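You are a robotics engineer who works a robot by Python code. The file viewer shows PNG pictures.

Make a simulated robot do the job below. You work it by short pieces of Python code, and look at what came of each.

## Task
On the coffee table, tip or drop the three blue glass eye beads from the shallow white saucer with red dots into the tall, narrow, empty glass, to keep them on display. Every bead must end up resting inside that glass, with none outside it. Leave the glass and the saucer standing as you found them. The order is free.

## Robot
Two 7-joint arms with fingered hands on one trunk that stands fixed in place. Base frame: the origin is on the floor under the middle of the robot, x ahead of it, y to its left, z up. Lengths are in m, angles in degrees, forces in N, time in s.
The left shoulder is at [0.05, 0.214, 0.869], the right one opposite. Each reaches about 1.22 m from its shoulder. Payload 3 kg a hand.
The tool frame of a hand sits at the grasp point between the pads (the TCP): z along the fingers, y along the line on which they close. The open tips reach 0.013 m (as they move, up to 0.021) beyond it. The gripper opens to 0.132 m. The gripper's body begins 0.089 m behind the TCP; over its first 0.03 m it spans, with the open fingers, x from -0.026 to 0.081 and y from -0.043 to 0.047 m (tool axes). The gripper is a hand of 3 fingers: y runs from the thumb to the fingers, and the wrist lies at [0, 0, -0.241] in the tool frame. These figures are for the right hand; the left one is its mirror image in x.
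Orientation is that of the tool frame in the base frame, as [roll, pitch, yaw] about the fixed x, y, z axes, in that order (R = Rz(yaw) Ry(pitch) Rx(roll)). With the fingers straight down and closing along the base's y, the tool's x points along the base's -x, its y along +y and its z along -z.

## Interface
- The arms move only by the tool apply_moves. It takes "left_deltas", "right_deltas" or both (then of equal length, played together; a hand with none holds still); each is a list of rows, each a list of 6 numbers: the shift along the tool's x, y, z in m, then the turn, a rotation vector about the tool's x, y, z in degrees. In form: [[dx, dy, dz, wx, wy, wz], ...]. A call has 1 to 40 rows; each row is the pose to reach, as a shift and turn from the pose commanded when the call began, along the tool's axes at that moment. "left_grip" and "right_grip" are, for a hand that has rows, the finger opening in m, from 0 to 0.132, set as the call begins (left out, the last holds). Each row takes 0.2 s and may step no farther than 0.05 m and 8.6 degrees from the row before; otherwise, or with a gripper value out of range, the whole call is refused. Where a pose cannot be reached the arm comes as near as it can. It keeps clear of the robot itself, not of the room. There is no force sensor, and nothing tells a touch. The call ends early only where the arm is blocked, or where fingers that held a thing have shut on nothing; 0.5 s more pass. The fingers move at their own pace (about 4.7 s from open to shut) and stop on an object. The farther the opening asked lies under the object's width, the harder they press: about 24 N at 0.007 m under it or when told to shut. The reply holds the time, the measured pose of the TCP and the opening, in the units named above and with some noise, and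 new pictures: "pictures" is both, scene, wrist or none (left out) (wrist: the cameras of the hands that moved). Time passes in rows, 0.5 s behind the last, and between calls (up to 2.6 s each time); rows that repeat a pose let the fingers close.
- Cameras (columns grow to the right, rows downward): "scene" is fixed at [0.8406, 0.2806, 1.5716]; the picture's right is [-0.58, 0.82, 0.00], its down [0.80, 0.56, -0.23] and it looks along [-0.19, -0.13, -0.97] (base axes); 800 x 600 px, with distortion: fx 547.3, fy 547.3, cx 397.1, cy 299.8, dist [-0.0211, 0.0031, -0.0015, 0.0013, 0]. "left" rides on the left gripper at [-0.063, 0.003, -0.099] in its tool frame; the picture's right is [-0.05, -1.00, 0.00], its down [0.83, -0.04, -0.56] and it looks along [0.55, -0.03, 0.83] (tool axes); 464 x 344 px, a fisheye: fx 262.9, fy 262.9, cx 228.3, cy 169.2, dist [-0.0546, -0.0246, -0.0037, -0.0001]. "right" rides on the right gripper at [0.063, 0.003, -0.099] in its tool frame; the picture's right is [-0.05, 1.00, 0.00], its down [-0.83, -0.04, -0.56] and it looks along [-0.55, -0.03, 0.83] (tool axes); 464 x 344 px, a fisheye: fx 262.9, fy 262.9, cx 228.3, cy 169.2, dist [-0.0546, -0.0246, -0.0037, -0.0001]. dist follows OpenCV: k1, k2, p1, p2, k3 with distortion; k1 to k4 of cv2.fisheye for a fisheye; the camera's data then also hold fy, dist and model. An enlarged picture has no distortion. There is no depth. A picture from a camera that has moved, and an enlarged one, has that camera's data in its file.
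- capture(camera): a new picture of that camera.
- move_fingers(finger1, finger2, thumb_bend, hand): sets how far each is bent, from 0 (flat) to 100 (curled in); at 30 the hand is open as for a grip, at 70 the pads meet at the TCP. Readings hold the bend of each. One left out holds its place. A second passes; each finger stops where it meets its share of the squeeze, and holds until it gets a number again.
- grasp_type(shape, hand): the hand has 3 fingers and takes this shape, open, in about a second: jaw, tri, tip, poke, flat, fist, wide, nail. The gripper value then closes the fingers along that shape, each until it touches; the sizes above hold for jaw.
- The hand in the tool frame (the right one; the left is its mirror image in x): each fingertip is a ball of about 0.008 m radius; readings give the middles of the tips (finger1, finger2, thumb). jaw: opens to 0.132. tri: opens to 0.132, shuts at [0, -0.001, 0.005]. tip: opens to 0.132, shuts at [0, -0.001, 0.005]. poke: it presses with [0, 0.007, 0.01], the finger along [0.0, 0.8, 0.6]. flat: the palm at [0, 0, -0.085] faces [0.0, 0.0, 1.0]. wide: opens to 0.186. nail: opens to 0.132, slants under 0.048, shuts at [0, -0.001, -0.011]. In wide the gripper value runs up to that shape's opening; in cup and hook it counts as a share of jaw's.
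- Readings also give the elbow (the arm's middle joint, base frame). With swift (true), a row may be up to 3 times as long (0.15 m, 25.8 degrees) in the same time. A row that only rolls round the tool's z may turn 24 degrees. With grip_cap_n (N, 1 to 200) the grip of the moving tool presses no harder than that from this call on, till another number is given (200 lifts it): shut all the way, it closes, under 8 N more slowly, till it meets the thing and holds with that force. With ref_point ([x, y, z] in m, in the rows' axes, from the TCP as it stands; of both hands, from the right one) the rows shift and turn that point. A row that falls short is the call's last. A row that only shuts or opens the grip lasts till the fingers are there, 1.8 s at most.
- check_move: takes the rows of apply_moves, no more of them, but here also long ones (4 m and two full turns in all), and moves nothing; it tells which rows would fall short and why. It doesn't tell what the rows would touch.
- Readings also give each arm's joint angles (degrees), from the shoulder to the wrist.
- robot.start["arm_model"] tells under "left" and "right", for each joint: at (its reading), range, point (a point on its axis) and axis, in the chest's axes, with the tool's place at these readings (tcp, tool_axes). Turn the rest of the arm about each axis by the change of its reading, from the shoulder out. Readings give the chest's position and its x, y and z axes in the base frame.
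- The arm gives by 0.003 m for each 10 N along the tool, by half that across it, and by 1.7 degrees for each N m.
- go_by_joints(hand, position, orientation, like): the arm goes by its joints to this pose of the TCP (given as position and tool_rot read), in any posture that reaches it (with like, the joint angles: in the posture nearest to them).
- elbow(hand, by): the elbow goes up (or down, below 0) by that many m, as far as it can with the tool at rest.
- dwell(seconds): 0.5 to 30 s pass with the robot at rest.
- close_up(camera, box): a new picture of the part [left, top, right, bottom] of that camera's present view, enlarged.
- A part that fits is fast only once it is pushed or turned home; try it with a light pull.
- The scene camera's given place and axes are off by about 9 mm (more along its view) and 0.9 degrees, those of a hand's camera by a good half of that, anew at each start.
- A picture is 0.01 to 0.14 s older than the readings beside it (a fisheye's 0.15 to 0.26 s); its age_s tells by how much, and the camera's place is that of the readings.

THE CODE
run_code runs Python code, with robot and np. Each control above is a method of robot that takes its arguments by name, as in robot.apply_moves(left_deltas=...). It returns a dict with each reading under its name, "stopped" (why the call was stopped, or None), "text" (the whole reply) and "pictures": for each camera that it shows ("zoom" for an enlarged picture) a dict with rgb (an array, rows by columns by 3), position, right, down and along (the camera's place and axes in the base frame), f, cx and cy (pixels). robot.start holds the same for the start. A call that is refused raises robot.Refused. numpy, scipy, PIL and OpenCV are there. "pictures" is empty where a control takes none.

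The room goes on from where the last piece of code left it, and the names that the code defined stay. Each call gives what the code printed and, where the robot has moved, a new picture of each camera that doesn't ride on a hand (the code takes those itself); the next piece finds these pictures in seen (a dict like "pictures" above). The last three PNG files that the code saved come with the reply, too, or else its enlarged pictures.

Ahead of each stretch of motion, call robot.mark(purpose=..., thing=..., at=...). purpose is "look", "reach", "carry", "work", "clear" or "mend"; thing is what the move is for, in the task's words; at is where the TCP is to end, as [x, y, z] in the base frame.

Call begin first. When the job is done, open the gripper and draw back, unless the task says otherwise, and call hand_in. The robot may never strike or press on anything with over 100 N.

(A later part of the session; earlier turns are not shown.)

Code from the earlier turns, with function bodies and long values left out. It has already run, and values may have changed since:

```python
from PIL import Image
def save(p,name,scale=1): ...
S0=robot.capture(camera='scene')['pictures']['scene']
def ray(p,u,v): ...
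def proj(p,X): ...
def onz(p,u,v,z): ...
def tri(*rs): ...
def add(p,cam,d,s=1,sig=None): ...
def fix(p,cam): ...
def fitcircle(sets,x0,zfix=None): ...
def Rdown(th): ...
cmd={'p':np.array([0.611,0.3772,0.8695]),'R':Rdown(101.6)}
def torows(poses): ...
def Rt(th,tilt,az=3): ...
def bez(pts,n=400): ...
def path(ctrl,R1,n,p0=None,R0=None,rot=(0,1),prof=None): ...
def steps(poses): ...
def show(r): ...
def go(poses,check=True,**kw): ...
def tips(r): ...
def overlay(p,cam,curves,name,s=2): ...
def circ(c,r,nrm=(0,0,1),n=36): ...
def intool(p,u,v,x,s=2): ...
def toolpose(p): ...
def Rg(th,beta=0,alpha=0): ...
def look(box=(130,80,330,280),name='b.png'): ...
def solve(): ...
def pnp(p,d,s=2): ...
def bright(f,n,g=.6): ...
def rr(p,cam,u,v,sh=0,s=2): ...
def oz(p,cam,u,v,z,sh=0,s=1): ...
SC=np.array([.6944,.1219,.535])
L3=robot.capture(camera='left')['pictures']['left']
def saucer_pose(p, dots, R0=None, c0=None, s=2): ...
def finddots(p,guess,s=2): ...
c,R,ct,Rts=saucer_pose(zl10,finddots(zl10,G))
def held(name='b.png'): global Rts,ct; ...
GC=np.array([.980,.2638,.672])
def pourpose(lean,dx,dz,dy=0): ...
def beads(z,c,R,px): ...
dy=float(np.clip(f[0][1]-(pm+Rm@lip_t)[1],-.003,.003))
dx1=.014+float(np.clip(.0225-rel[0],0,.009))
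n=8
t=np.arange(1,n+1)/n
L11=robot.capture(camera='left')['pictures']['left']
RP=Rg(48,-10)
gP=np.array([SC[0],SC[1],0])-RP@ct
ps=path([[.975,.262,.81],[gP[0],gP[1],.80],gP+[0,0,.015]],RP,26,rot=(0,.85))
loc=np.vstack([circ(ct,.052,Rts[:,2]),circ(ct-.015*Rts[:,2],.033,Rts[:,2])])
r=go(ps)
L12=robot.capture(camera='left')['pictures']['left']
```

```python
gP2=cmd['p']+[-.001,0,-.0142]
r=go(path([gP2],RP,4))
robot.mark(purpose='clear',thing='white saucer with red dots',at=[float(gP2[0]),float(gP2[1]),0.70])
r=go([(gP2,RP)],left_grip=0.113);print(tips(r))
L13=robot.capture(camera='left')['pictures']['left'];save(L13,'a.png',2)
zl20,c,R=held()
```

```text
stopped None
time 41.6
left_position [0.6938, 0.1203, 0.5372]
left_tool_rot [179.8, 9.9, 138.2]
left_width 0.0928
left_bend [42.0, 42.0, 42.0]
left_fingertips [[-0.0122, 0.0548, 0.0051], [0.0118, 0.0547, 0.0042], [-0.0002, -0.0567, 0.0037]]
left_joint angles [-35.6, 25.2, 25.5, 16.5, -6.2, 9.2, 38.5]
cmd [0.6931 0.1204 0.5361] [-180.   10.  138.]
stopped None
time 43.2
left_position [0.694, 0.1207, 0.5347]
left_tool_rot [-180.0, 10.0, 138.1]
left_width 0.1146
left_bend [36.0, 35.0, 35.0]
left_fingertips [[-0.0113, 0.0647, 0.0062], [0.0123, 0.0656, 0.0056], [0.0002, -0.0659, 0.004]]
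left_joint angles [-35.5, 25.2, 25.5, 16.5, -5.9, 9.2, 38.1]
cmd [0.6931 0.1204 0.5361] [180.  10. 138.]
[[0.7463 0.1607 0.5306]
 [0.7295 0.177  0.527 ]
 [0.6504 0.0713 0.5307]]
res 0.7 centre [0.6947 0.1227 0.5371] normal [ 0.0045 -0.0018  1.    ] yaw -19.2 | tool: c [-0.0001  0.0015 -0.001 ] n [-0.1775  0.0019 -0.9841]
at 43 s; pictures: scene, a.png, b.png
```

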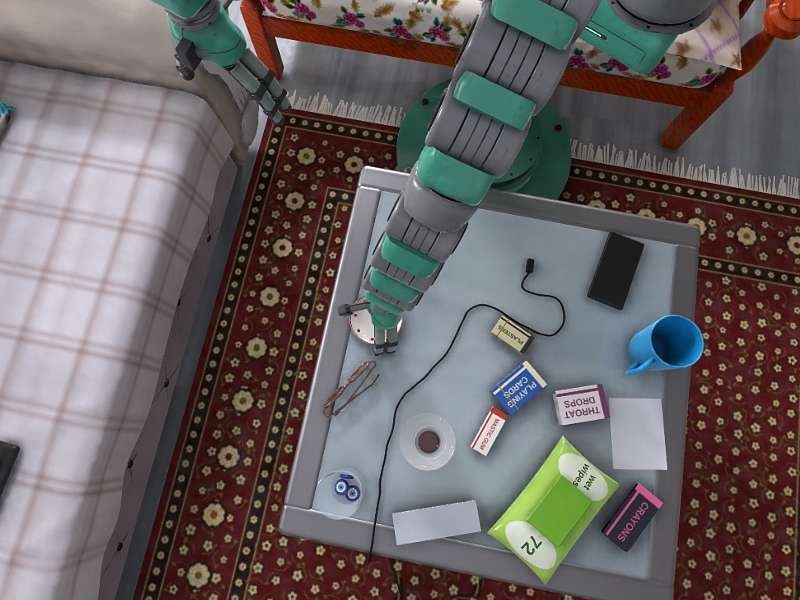

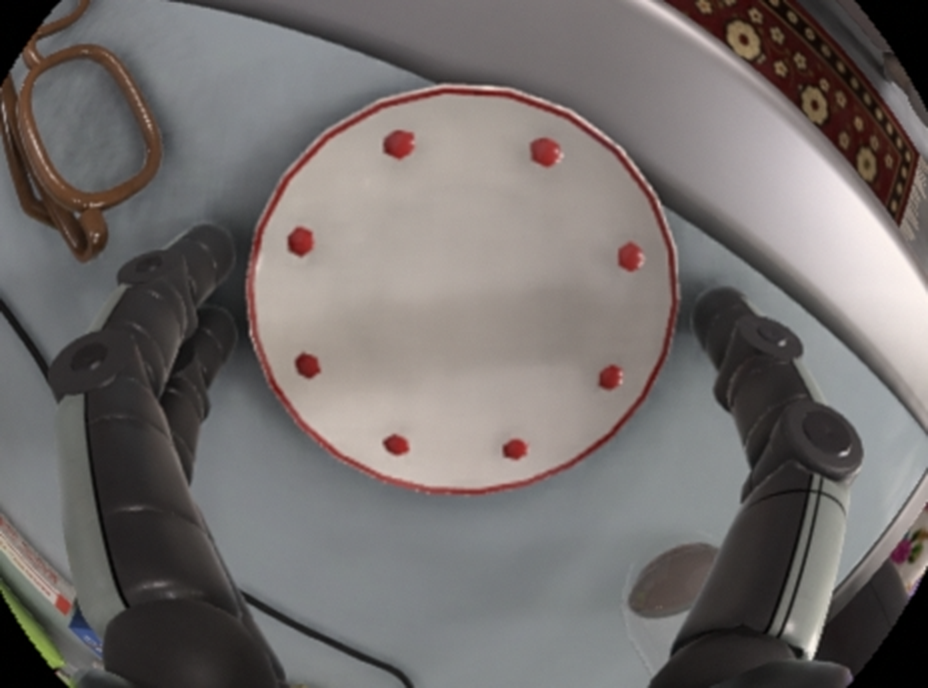

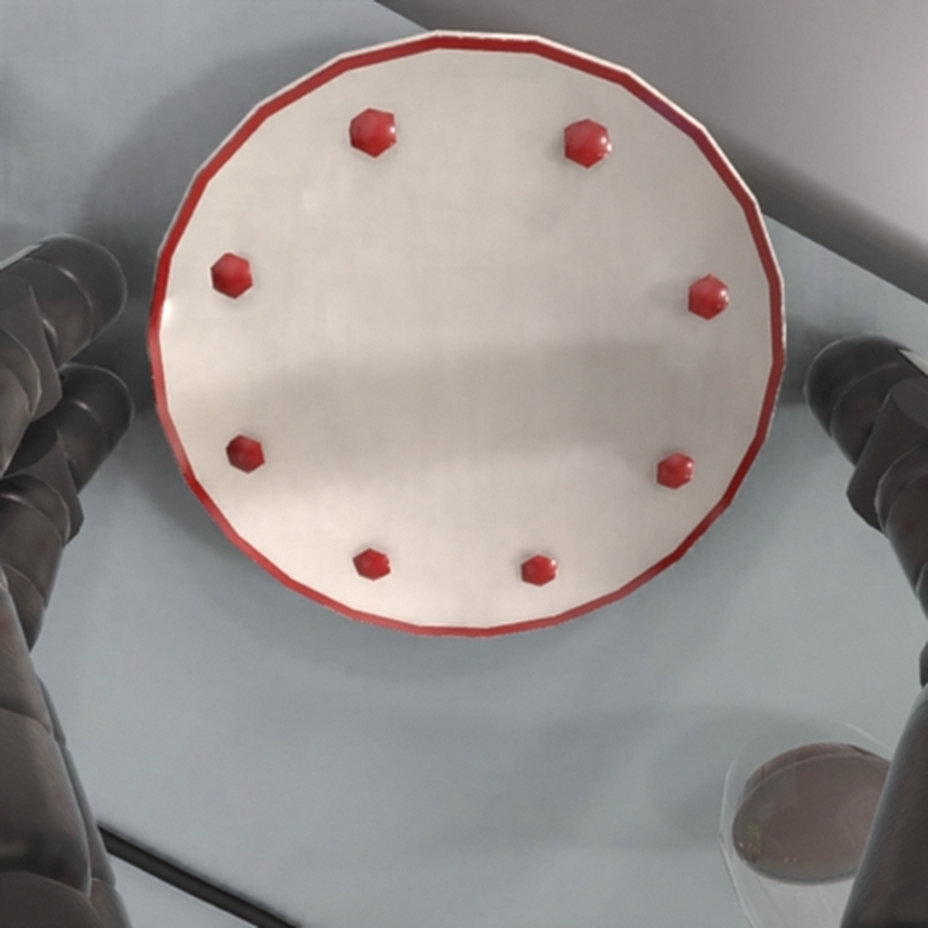

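```python
end=np.array([.63,.27,.78])
robot.mark(purpose='clear',thing='white saucer with red dots',at=[float(a) for a in end])
ps=path([cmd['p']+[0,0,.11],cmd['p']+[0,0,.19],end],Rg(62,-3),13,rot=(.2,1));print(steps(ps))
r=go(ps)
S9=robot.capture(camera='scene')['pictures']['scene']
Image.fromarray(np.hstack([S0['rgb'][200:580,280:500],S9['rgb'][200:580,280:500]])).resize((1100,950),Image.LANCZOS).save('a.png')
save(robot.close_up(camera='scene',box=[303,462,373,526])['pictures']['zoom'],'b.png')
save(robot.close_up(camera='right',box=[310,180,390,270])['pictures']['zoom'],'c.png',2)
```

```text
(np.float64(0.03728403822514606), np.float64(2.251993138779493))
stopped None
time 46.3
left_position [0.633, 0.2703, 0.7807]
left_tool_rot [-179.9, 3.2, 152.1]
left_width 0.1139
left_bend [36.0, 36.0, 36.0]
left_fingertips [[-0.0113, 0.0647, 0.0062], [0.0118, 0.0637, 0.0056], [0.0002, -0.0659, 0.004]]
left_joint angles [-19.3, 12.2, 28.2, 21.2, -52.4, 17.8, 75.6]
cmd [0.63 0.27 0.78] [180.   3. 152.]
at 46 s; pictures: scene, a.png, b.png, c.png
```

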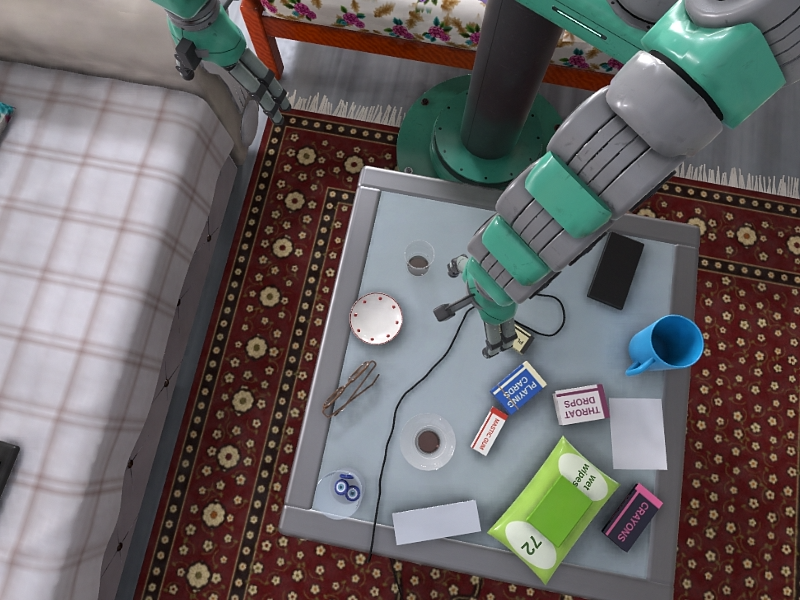

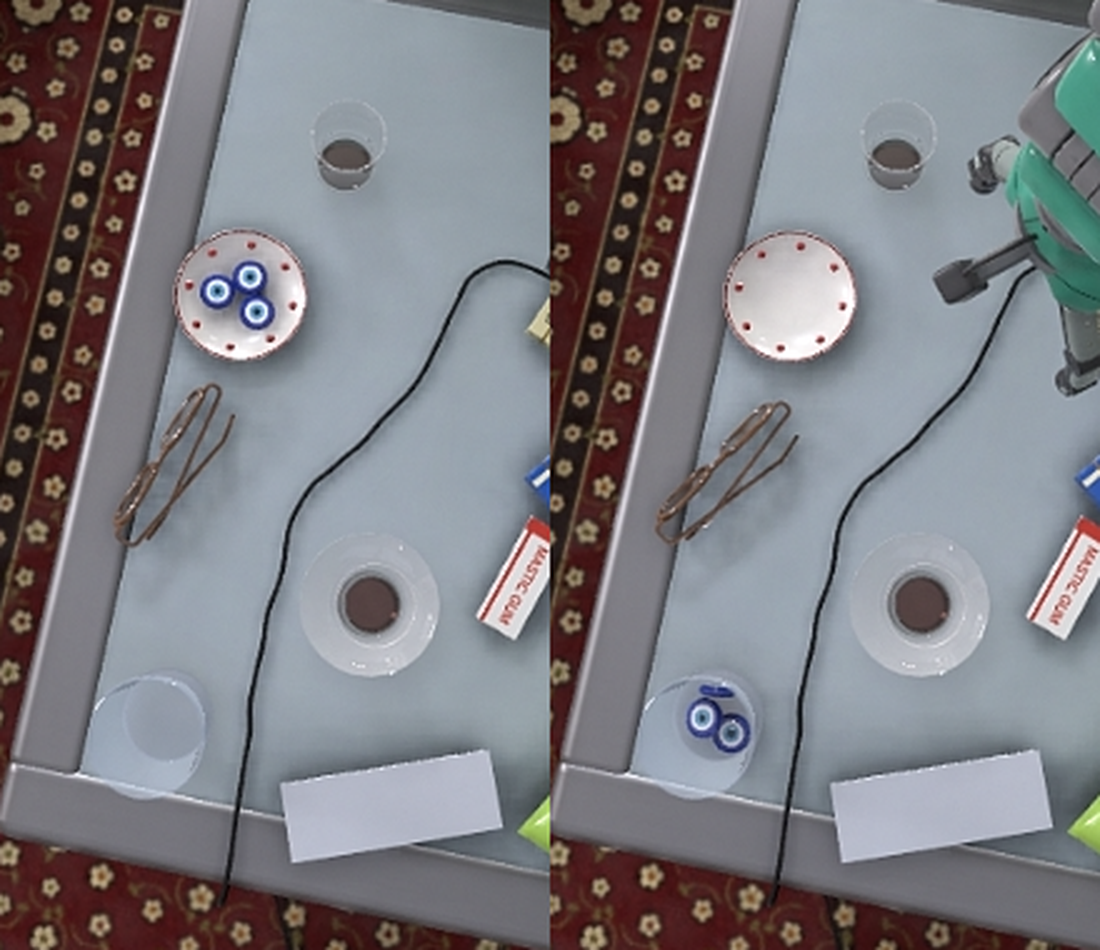

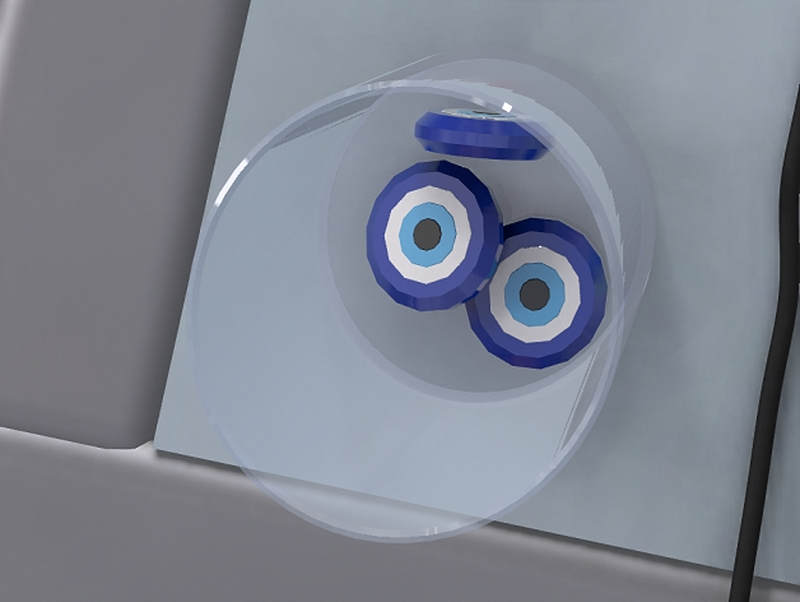

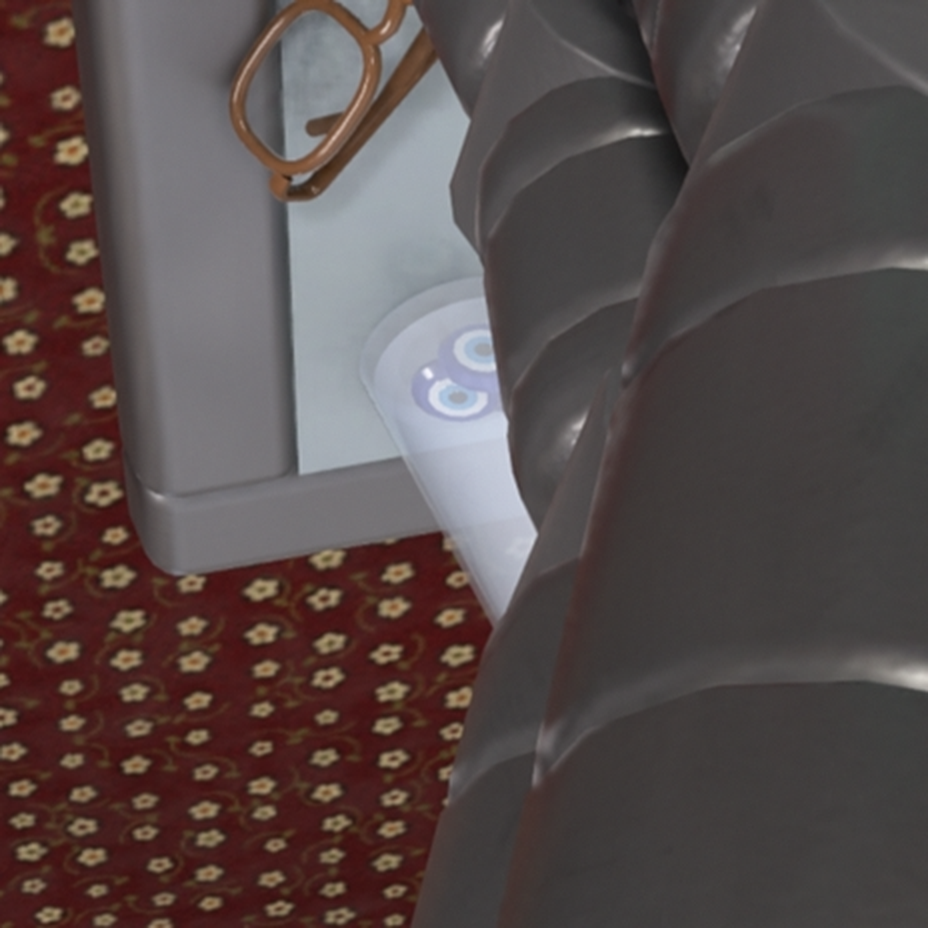

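Request:
hand_in()

```text
Handed in.
```

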